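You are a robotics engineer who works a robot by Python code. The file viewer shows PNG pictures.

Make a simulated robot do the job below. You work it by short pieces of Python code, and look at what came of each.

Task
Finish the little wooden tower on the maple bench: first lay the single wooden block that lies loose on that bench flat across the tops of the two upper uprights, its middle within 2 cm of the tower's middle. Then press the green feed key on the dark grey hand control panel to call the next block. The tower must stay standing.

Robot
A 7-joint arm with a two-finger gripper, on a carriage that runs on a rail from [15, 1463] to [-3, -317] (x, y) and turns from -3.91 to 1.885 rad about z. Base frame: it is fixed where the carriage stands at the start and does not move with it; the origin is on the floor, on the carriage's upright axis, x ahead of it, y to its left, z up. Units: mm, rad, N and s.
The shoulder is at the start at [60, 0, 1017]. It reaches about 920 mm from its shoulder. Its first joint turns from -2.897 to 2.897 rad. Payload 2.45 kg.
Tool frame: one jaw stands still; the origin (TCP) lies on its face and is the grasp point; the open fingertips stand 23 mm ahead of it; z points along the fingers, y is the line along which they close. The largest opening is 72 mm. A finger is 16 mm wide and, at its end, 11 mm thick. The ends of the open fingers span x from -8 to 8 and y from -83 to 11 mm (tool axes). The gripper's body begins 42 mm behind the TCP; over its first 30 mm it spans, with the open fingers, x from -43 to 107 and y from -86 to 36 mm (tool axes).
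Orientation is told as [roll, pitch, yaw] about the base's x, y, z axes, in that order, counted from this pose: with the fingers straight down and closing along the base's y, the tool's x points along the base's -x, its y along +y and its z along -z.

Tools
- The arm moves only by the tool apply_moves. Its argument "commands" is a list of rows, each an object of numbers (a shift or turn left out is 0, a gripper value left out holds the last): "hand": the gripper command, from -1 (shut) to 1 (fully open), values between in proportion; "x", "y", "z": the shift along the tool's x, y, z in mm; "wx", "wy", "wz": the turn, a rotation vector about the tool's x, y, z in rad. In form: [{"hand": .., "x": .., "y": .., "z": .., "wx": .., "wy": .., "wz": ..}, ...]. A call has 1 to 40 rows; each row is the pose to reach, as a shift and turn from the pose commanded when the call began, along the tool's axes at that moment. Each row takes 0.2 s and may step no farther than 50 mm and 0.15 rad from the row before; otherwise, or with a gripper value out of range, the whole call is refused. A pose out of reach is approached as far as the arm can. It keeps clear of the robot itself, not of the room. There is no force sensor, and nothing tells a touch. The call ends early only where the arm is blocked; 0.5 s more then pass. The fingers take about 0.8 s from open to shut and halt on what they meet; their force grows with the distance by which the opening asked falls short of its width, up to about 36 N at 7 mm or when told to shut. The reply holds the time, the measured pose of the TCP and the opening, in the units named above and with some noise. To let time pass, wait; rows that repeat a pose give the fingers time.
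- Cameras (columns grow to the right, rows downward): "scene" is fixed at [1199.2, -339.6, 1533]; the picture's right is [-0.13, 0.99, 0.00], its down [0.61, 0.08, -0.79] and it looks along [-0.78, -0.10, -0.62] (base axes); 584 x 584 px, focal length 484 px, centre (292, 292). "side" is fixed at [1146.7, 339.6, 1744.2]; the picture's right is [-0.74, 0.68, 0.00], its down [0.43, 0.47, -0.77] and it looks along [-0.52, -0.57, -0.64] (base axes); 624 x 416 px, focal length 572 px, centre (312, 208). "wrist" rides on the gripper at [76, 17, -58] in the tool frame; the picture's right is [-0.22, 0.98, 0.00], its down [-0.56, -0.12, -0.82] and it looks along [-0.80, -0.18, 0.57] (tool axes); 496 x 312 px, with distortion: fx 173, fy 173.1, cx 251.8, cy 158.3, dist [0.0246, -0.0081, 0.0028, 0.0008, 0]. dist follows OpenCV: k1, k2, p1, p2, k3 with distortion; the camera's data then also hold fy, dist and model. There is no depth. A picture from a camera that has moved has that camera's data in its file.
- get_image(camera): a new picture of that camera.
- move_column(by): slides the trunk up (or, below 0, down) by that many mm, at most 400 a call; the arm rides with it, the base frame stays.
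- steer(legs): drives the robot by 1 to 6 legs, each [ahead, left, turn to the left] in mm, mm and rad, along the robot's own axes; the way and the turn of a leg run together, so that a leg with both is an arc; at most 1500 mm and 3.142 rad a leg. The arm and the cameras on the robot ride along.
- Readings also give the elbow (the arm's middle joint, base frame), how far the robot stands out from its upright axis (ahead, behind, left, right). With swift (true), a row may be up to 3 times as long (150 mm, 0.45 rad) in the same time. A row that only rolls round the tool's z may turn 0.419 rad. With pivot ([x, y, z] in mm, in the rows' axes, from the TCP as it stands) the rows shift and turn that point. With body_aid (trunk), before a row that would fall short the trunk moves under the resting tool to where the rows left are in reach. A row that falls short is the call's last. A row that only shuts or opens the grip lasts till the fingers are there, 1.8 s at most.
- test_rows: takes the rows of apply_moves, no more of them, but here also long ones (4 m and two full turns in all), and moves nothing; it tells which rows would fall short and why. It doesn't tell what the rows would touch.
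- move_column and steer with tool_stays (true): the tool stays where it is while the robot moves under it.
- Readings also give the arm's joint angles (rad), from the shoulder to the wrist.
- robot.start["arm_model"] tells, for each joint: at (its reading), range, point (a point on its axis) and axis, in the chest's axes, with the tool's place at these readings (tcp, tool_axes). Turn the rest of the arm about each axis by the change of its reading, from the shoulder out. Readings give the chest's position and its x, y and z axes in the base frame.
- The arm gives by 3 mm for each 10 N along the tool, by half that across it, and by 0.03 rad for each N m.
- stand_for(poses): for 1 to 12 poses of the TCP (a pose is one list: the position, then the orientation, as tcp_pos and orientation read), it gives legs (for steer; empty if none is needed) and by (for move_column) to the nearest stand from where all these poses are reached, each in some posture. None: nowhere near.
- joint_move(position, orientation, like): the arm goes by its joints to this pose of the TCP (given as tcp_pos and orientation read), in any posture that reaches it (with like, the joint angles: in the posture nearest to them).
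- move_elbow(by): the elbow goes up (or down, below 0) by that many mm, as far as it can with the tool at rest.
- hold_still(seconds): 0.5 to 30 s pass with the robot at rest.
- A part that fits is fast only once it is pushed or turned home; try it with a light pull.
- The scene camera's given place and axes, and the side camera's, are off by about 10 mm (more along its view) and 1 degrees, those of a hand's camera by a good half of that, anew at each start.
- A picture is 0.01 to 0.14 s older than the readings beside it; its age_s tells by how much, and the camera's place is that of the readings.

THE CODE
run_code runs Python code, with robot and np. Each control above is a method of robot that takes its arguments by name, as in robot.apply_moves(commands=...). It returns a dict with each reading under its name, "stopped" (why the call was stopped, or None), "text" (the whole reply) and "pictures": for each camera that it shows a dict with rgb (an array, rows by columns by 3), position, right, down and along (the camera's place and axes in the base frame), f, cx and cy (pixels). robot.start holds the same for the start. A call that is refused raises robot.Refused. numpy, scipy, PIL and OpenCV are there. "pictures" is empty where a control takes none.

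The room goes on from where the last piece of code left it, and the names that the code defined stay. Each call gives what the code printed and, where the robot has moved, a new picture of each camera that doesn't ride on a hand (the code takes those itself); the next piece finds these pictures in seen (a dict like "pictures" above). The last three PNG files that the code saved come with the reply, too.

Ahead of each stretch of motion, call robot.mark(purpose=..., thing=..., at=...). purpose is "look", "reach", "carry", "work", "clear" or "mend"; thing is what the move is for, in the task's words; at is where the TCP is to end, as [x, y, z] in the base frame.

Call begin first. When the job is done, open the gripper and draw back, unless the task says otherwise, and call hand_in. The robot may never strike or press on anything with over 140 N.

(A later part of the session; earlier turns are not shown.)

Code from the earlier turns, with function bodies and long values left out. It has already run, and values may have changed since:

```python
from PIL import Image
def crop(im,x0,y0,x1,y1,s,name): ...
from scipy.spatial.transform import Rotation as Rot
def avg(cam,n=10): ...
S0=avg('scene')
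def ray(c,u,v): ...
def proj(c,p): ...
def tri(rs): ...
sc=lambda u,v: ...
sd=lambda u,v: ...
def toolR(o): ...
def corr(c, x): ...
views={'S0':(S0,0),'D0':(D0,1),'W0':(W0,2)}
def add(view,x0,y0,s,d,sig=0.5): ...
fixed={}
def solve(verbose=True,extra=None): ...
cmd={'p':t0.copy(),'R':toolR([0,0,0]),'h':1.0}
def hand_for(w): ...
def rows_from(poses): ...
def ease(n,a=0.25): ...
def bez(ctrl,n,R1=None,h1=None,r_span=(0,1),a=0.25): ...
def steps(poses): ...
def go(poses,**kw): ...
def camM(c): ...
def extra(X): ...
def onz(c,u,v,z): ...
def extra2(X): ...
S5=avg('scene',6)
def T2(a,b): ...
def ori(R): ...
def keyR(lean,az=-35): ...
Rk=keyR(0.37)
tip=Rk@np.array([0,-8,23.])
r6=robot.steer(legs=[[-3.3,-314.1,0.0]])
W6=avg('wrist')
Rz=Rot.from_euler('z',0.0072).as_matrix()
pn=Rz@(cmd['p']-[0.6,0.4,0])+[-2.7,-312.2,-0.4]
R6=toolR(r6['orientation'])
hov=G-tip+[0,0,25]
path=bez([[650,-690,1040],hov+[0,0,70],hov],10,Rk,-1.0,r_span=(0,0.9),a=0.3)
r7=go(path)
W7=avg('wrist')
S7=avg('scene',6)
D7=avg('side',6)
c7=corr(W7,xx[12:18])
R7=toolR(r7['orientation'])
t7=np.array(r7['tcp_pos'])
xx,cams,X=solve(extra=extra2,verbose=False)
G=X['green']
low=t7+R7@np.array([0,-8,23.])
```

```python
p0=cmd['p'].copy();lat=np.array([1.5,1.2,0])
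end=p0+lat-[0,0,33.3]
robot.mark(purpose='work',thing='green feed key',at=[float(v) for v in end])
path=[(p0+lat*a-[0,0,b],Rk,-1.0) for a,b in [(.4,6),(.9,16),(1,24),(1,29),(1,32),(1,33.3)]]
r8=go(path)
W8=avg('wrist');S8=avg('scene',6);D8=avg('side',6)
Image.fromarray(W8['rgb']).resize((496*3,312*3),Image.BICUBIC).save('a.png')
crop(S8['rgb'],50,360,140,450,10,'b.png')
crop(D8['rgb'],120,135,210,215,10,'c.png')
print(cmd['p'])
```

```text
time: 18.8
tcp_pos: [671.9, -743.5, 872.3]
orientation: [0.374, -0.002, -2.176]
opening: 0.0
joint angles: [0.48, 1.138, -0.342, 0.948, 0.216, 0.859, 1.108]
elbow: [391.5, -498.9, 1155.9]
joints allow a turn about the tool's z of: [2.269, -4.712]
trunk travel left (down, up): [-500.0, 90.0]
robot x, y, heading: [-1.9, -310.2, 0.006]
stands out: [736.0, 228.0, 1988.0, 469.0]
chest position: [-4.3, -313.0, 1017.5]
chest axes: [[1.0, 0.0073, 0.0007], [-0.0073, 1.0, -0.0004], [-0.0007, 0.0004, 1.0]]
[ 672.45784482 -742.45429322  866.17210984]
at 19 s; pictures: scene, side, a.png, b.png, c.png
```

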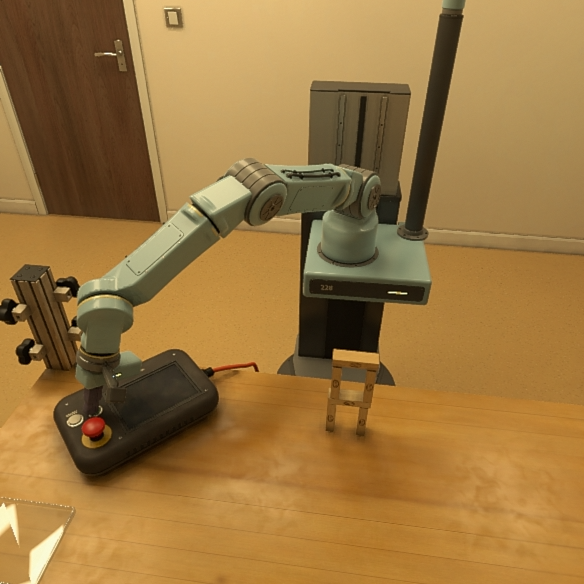

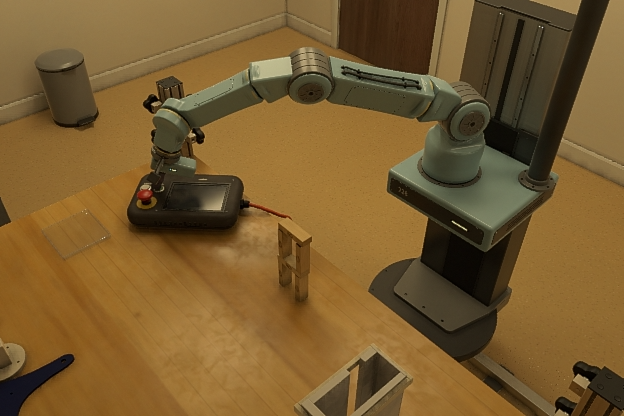

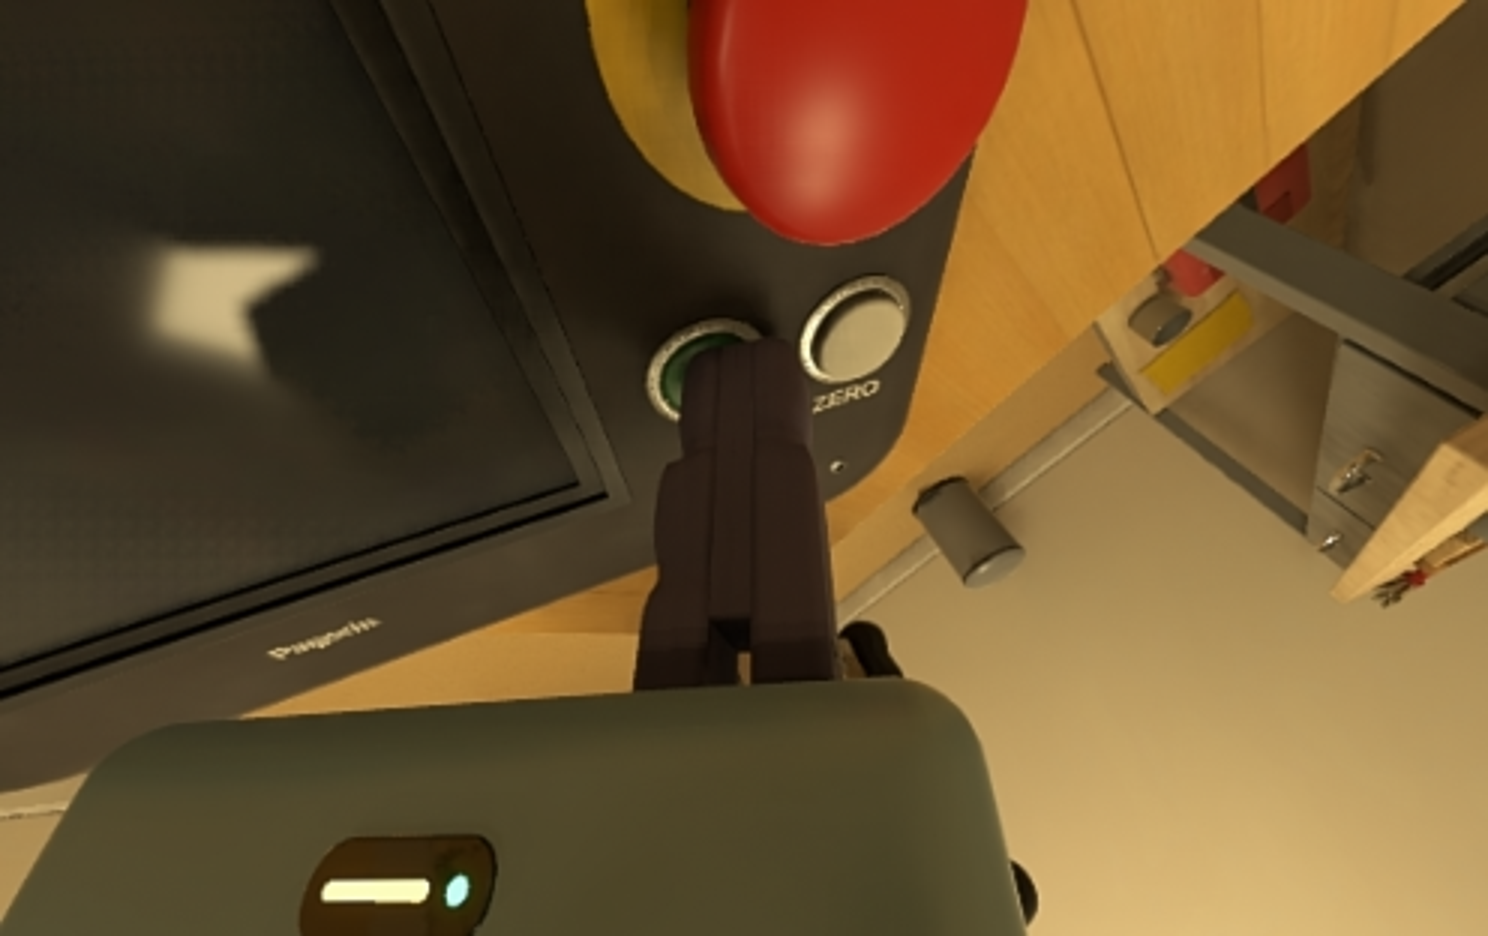

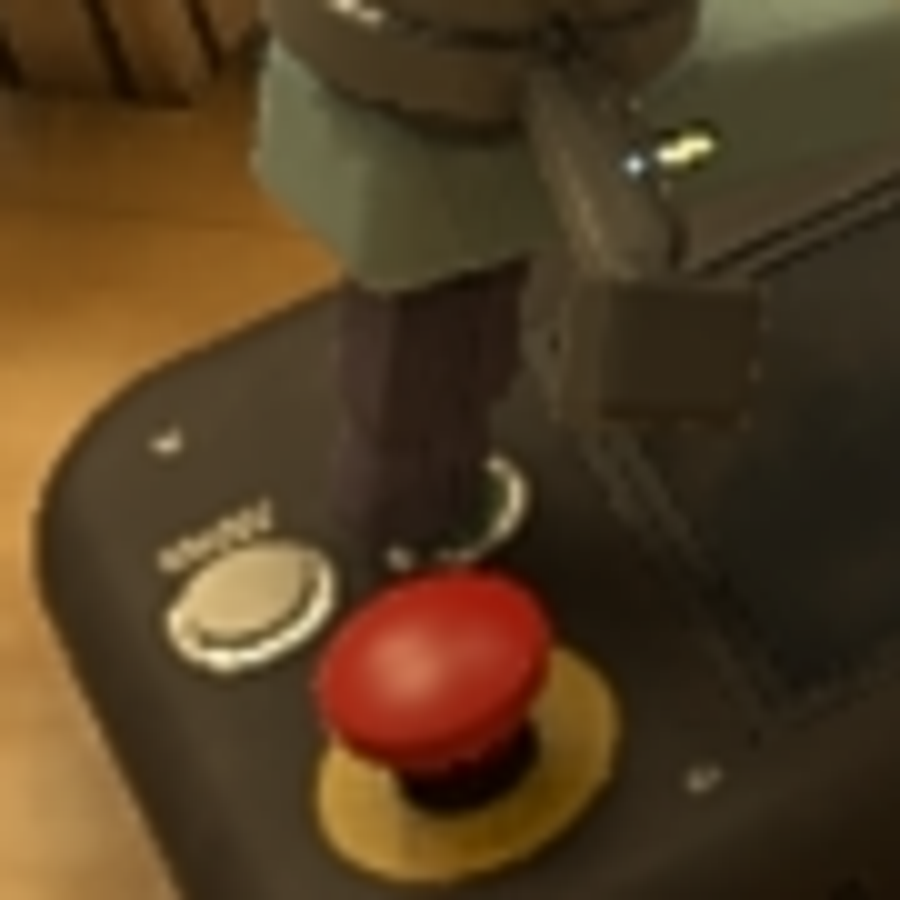

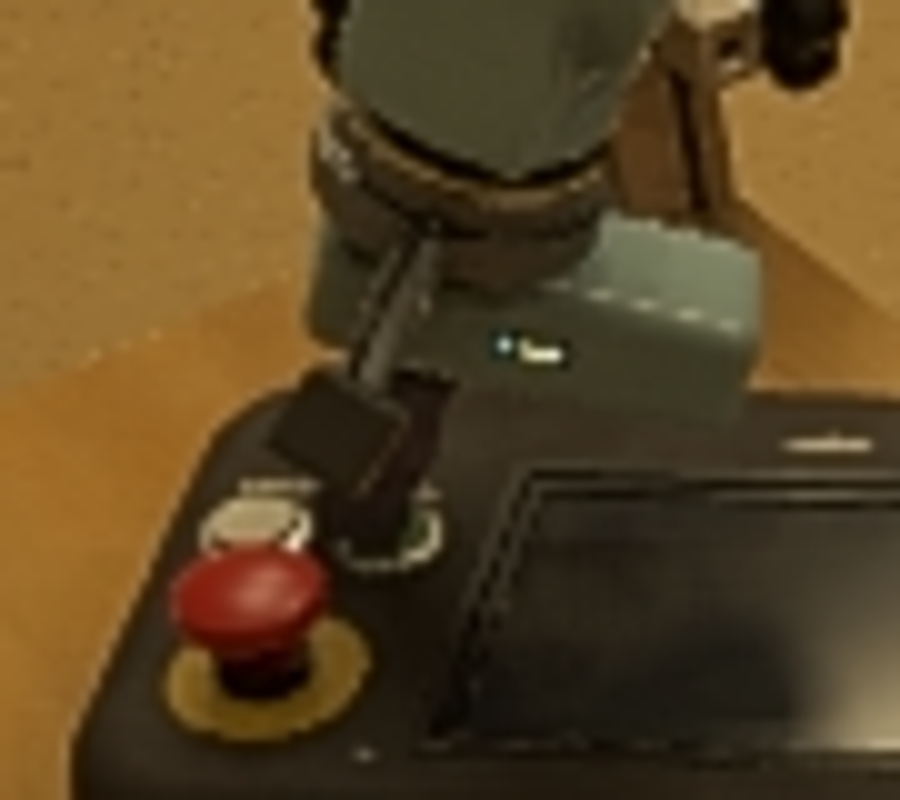

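```python
g=lambda im:(255*(im/255.)**0.6).astype(np.uint8)
crop(g(W8['rgb']),205,85,310,150,11,'a.png')
crop(g(W7['rgb']),195,62,300,127,11,'b.png')
c8=corr(W8,xx[12:18])
im=Image.open('a.png').convert('RGB');from PIL import ImageDraw
dr=ImageDraw.Draw(im);th=np.linspace(0,2*np.pi,60)
for dz,col in [(0,(255,255,0)),(-3,(0,255,255))]:
    ring=X['green']+np.stack([10.25*np.cos(th),10.25*np.sin(th),0*th+dz],1)
    for u,v in (proj(c8,ring)-[205,85])*11: dr.ellipse([u-1.5,v-1.5,u+1.5,v+1.5],fill=col)
im.save('c.png')
print(W7['position']-W8['position'])
```

```text
[-2.4  0.  28.4]
at 19 s; pictures: a.png, b.png, c.png
```

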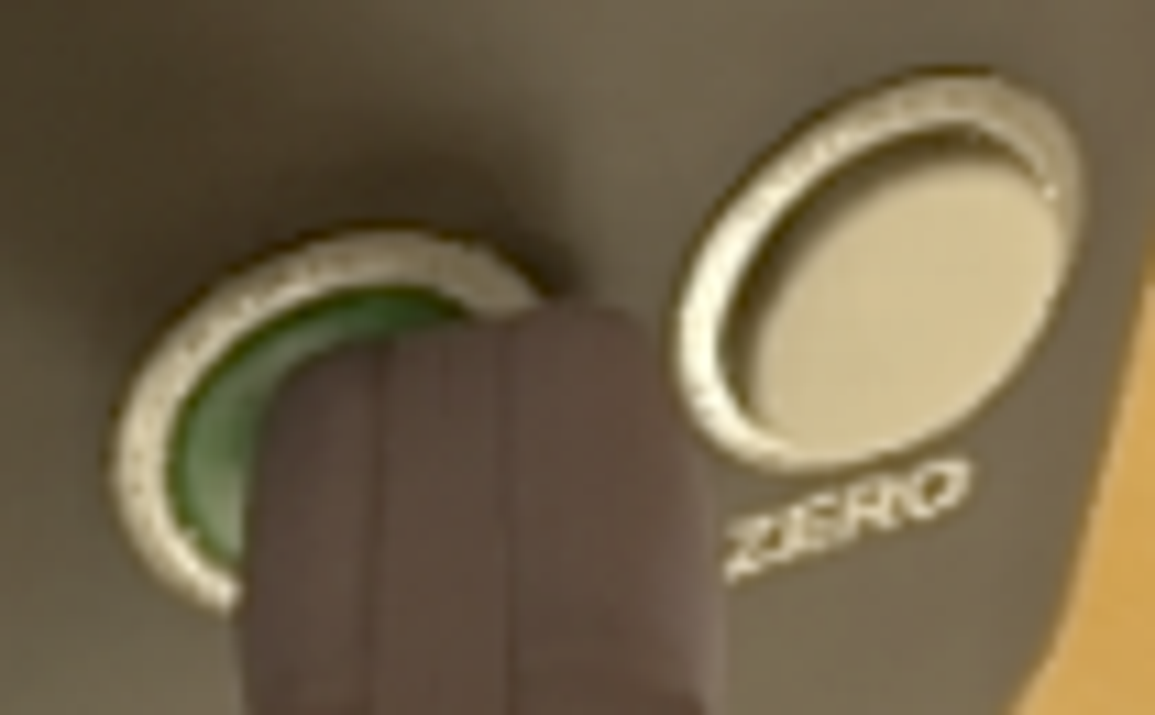

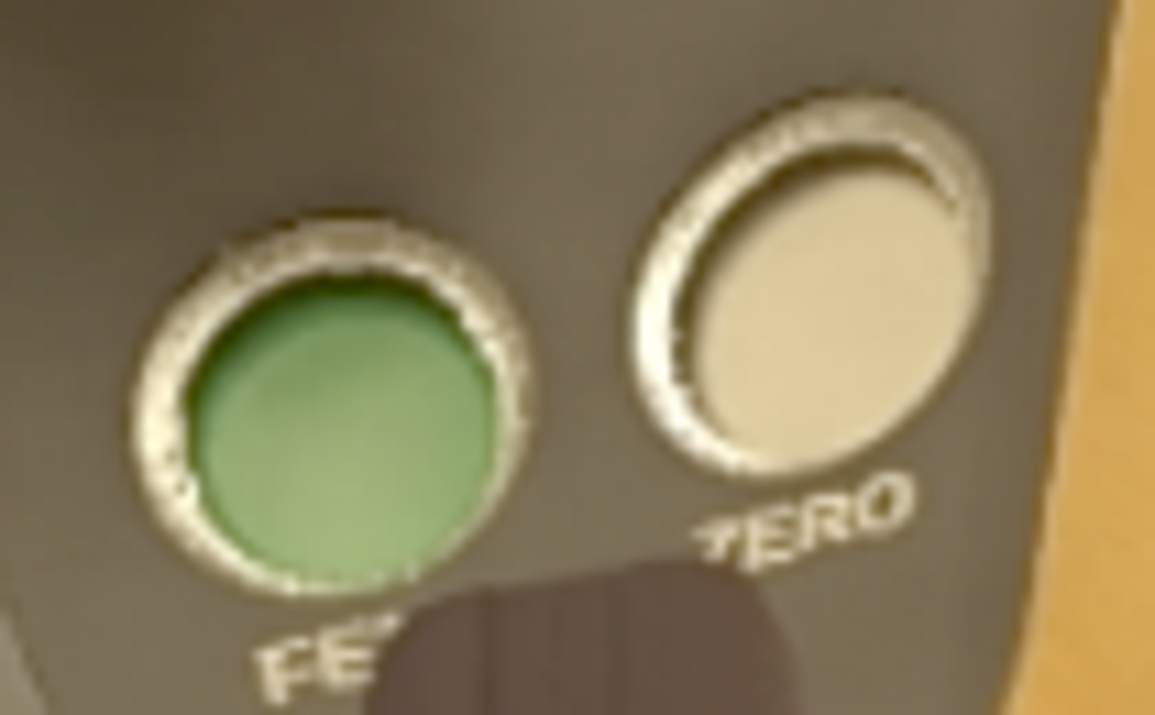

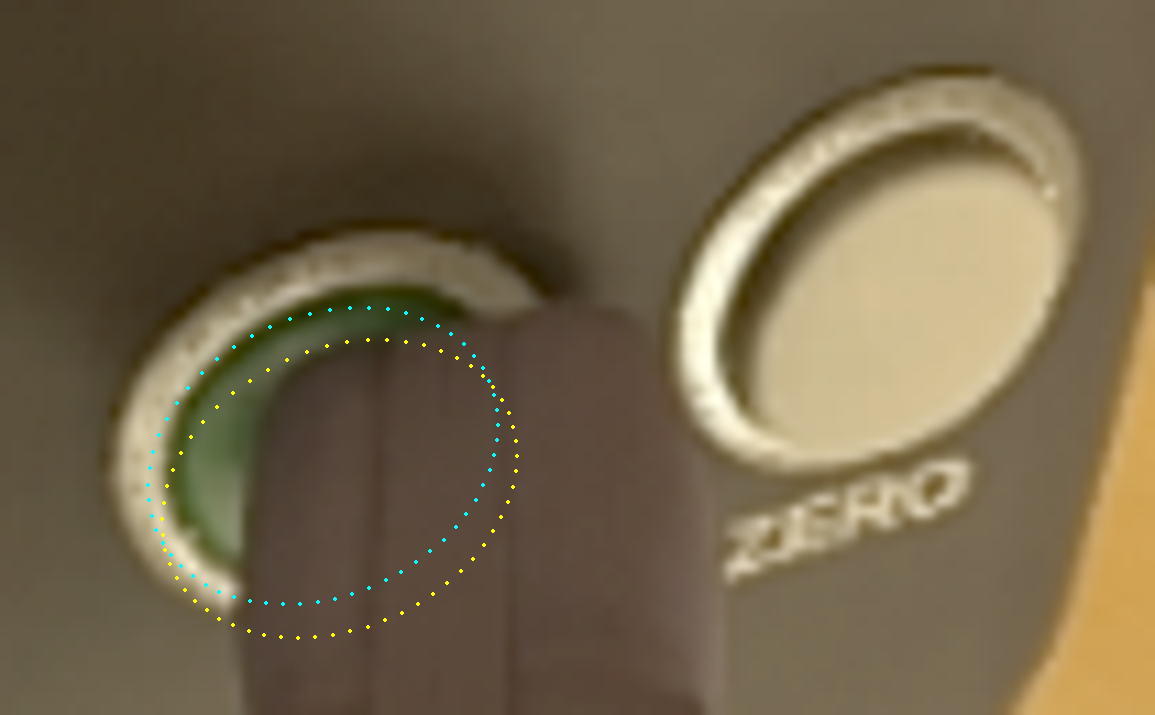

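```python
p0=cmd['p'].copy();end=p0+np.array([-35,25,135.])
robot.mark(purpose='clear',thing='green feed key',at=[float(v) for v in end])
path=bez([p0+[0,0,60],p0+[0,0,105],end],8,Rk,-1.0,a=0.35)
hs=[-1,-1,-1,-0.6,0,0.6,1,1]
path=[(p,R,h) for (p,R,_),h in zip(path,hs)]
print(steps(path),np.array([p[0] for p in path]).round())
r9=go(path)
W9=avg('wrist');S9=avg('scene',6);D9=avg('side',6)
Image.fromarray(W9['rgb']).resize((496*3,312*3),Image.BICUBIC).save('a.png')
Image.fromarray(np.hstack([S0['rgb'][340:490,40:270],S9['rgb'][340:490,40:270]])).resize((460*3,150*3),Image.BICUBIC).save('b.png')
Image.fromarray(np.hstack([S5['rgb'][335:445,310:400],S9['rgb'][335:445,310:400],D9['rgb'][205:315,255:345]])).resize((270*5,110*5),Image.BICUBIC).save('c.png')
```

```text
(np.float64(24.871321485268876), 6.907010328719251e-17) [[ 672. -742.  873.]
 [ 672. -742.  892.]
 [ 672. -742.  916.]
 [ 669. -740.  940.]
 [ 663. -736.  964.]
 [ 652. -728.  985.]
 [ 642. -721.  997.]
 [ 637. -717. 1001.]]
time: 20.9
tcp_pos: [635.3, -720.0, 1001.2]
orientation: [0.372, -0.004, -2.176]
opening: 72.1
joint angles: [0.435, 0.871, -0.391, 1.119, 0.147, 0.986, 1.061]
elbow: [351.4, -464.5, 1250.1]
joints allow a turn about the tool's z of: [2.443, -4.712]
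trunk travel left (down, up): [-500.0, 90.0]
robot x, y, heading: [-1.9, -310.2, 0.006]
stands out: [700.0, 228.0, 1988.0, 446.0]
chest position: [-3.7, -313.4, 1017.4]
chest axes: [[1.0, 0.0072, 0.0], [-0.0072, 1.0, 0.0], [0.0, 0.0, 1.0]]
at 21 s; pictures: scene, side, a.png, b.png, c.png
```

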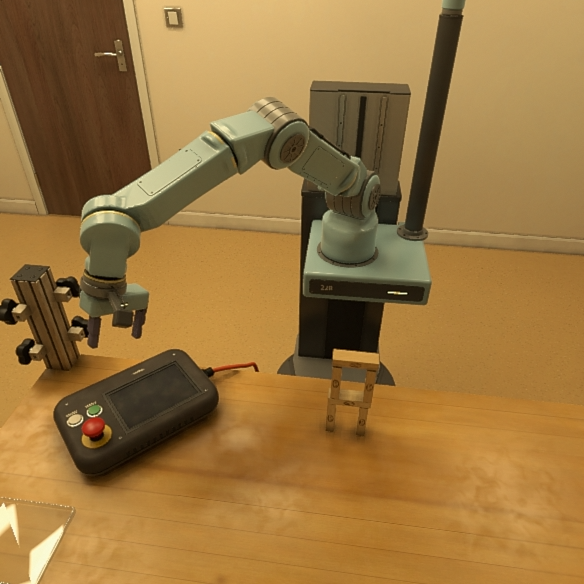

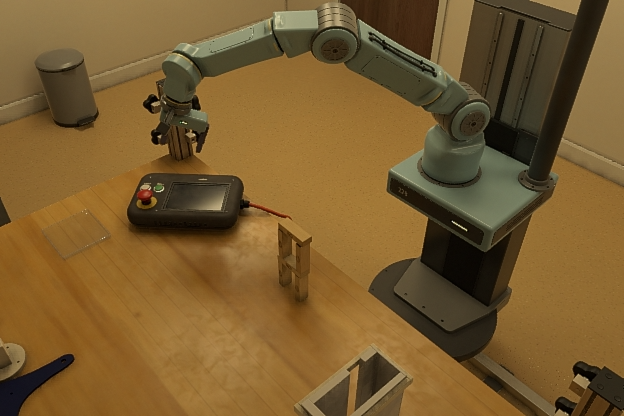

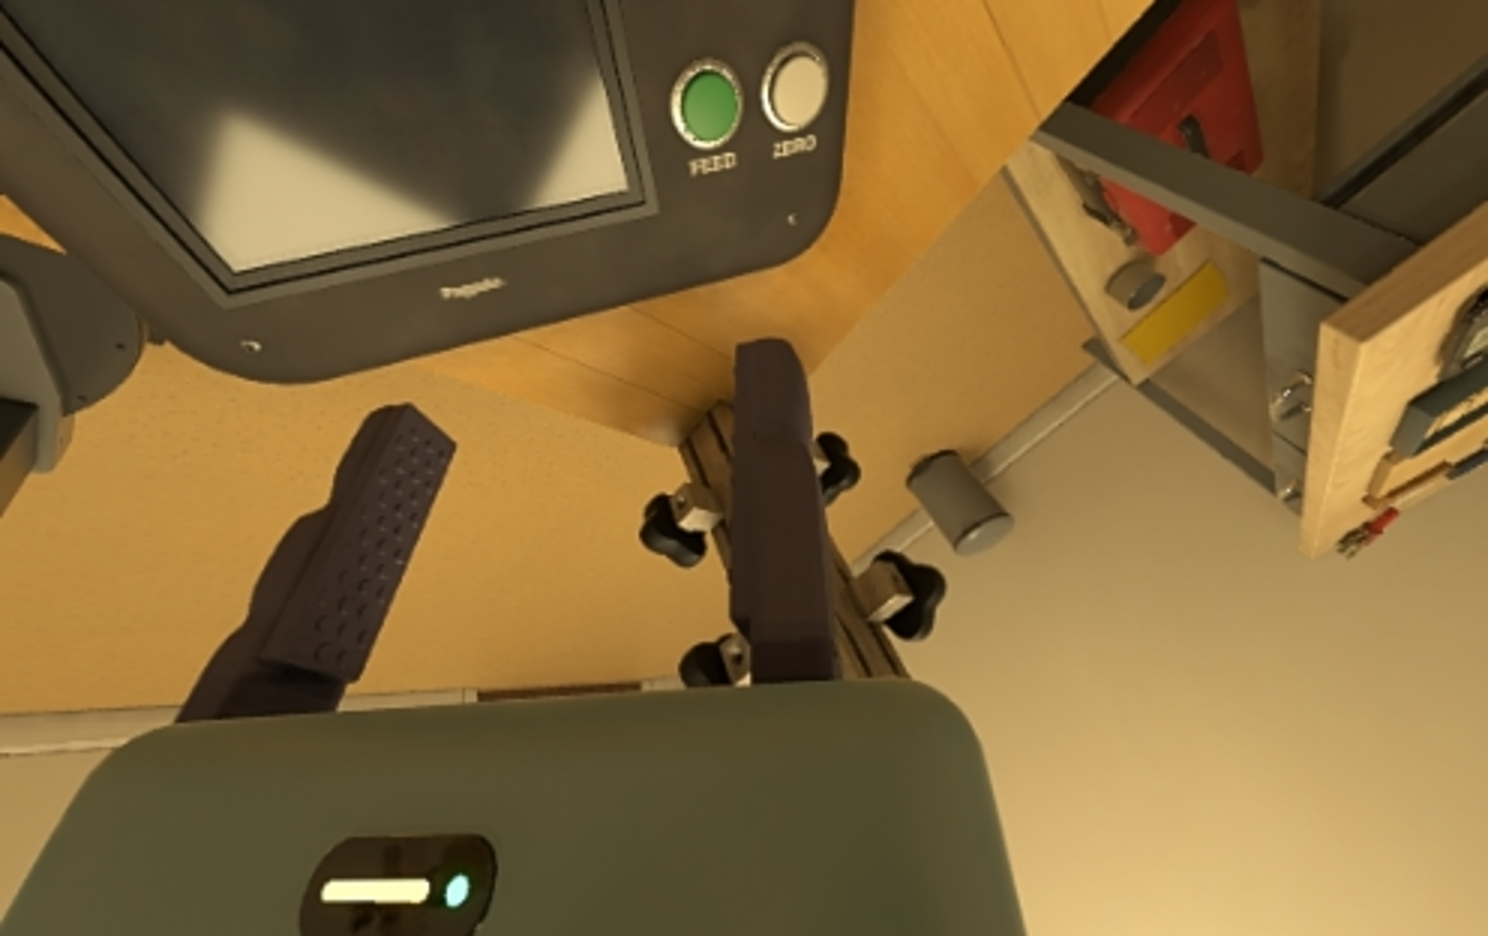

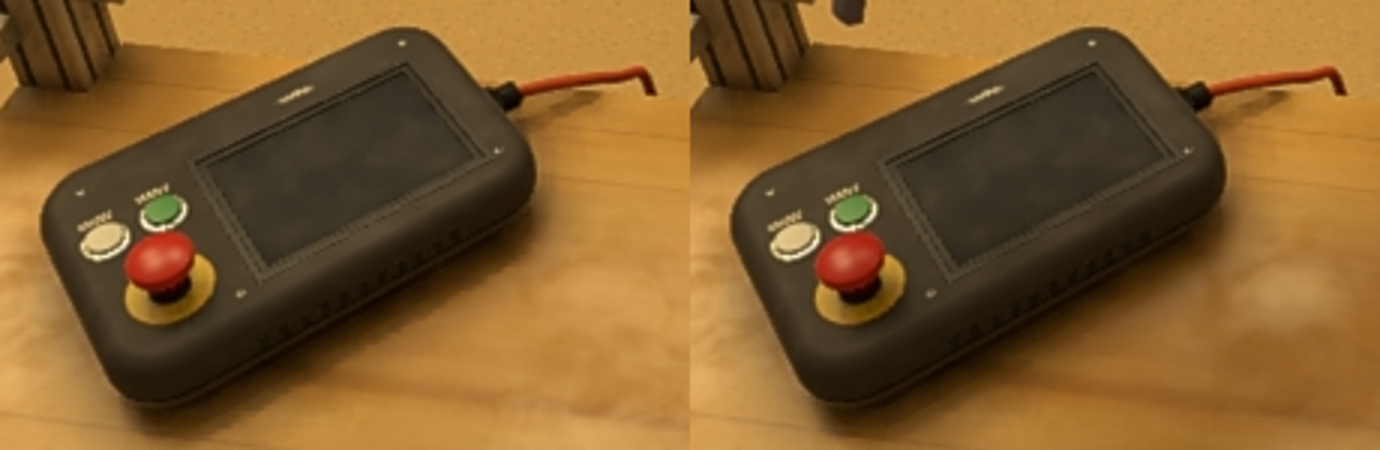

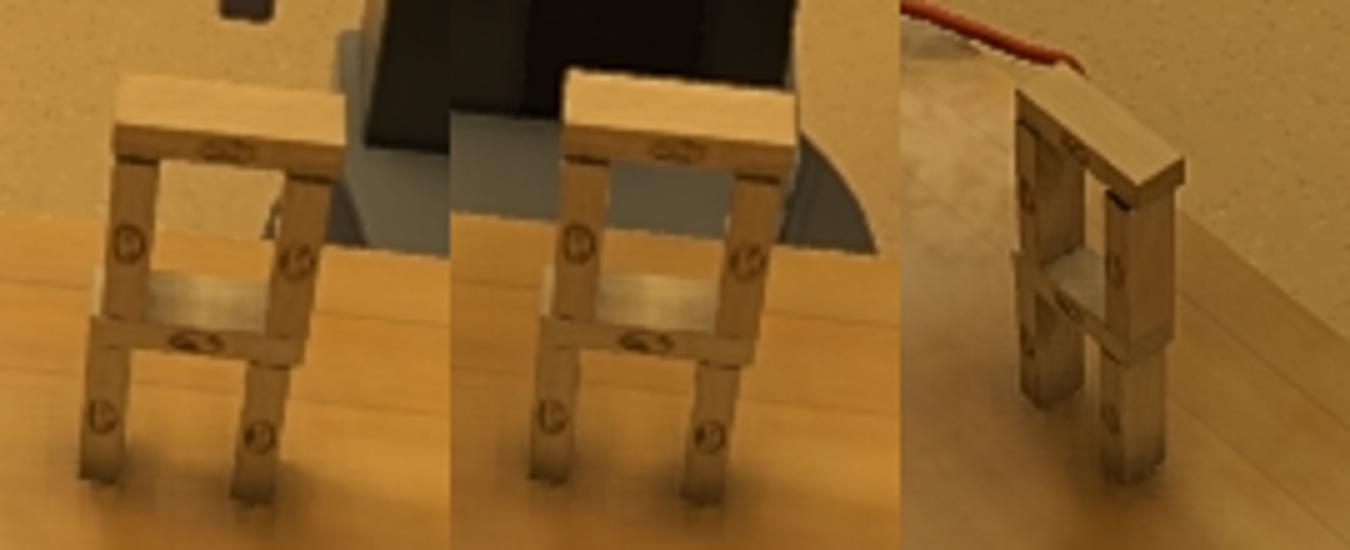

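Request:
hand_in()

```text
Handed in.
```

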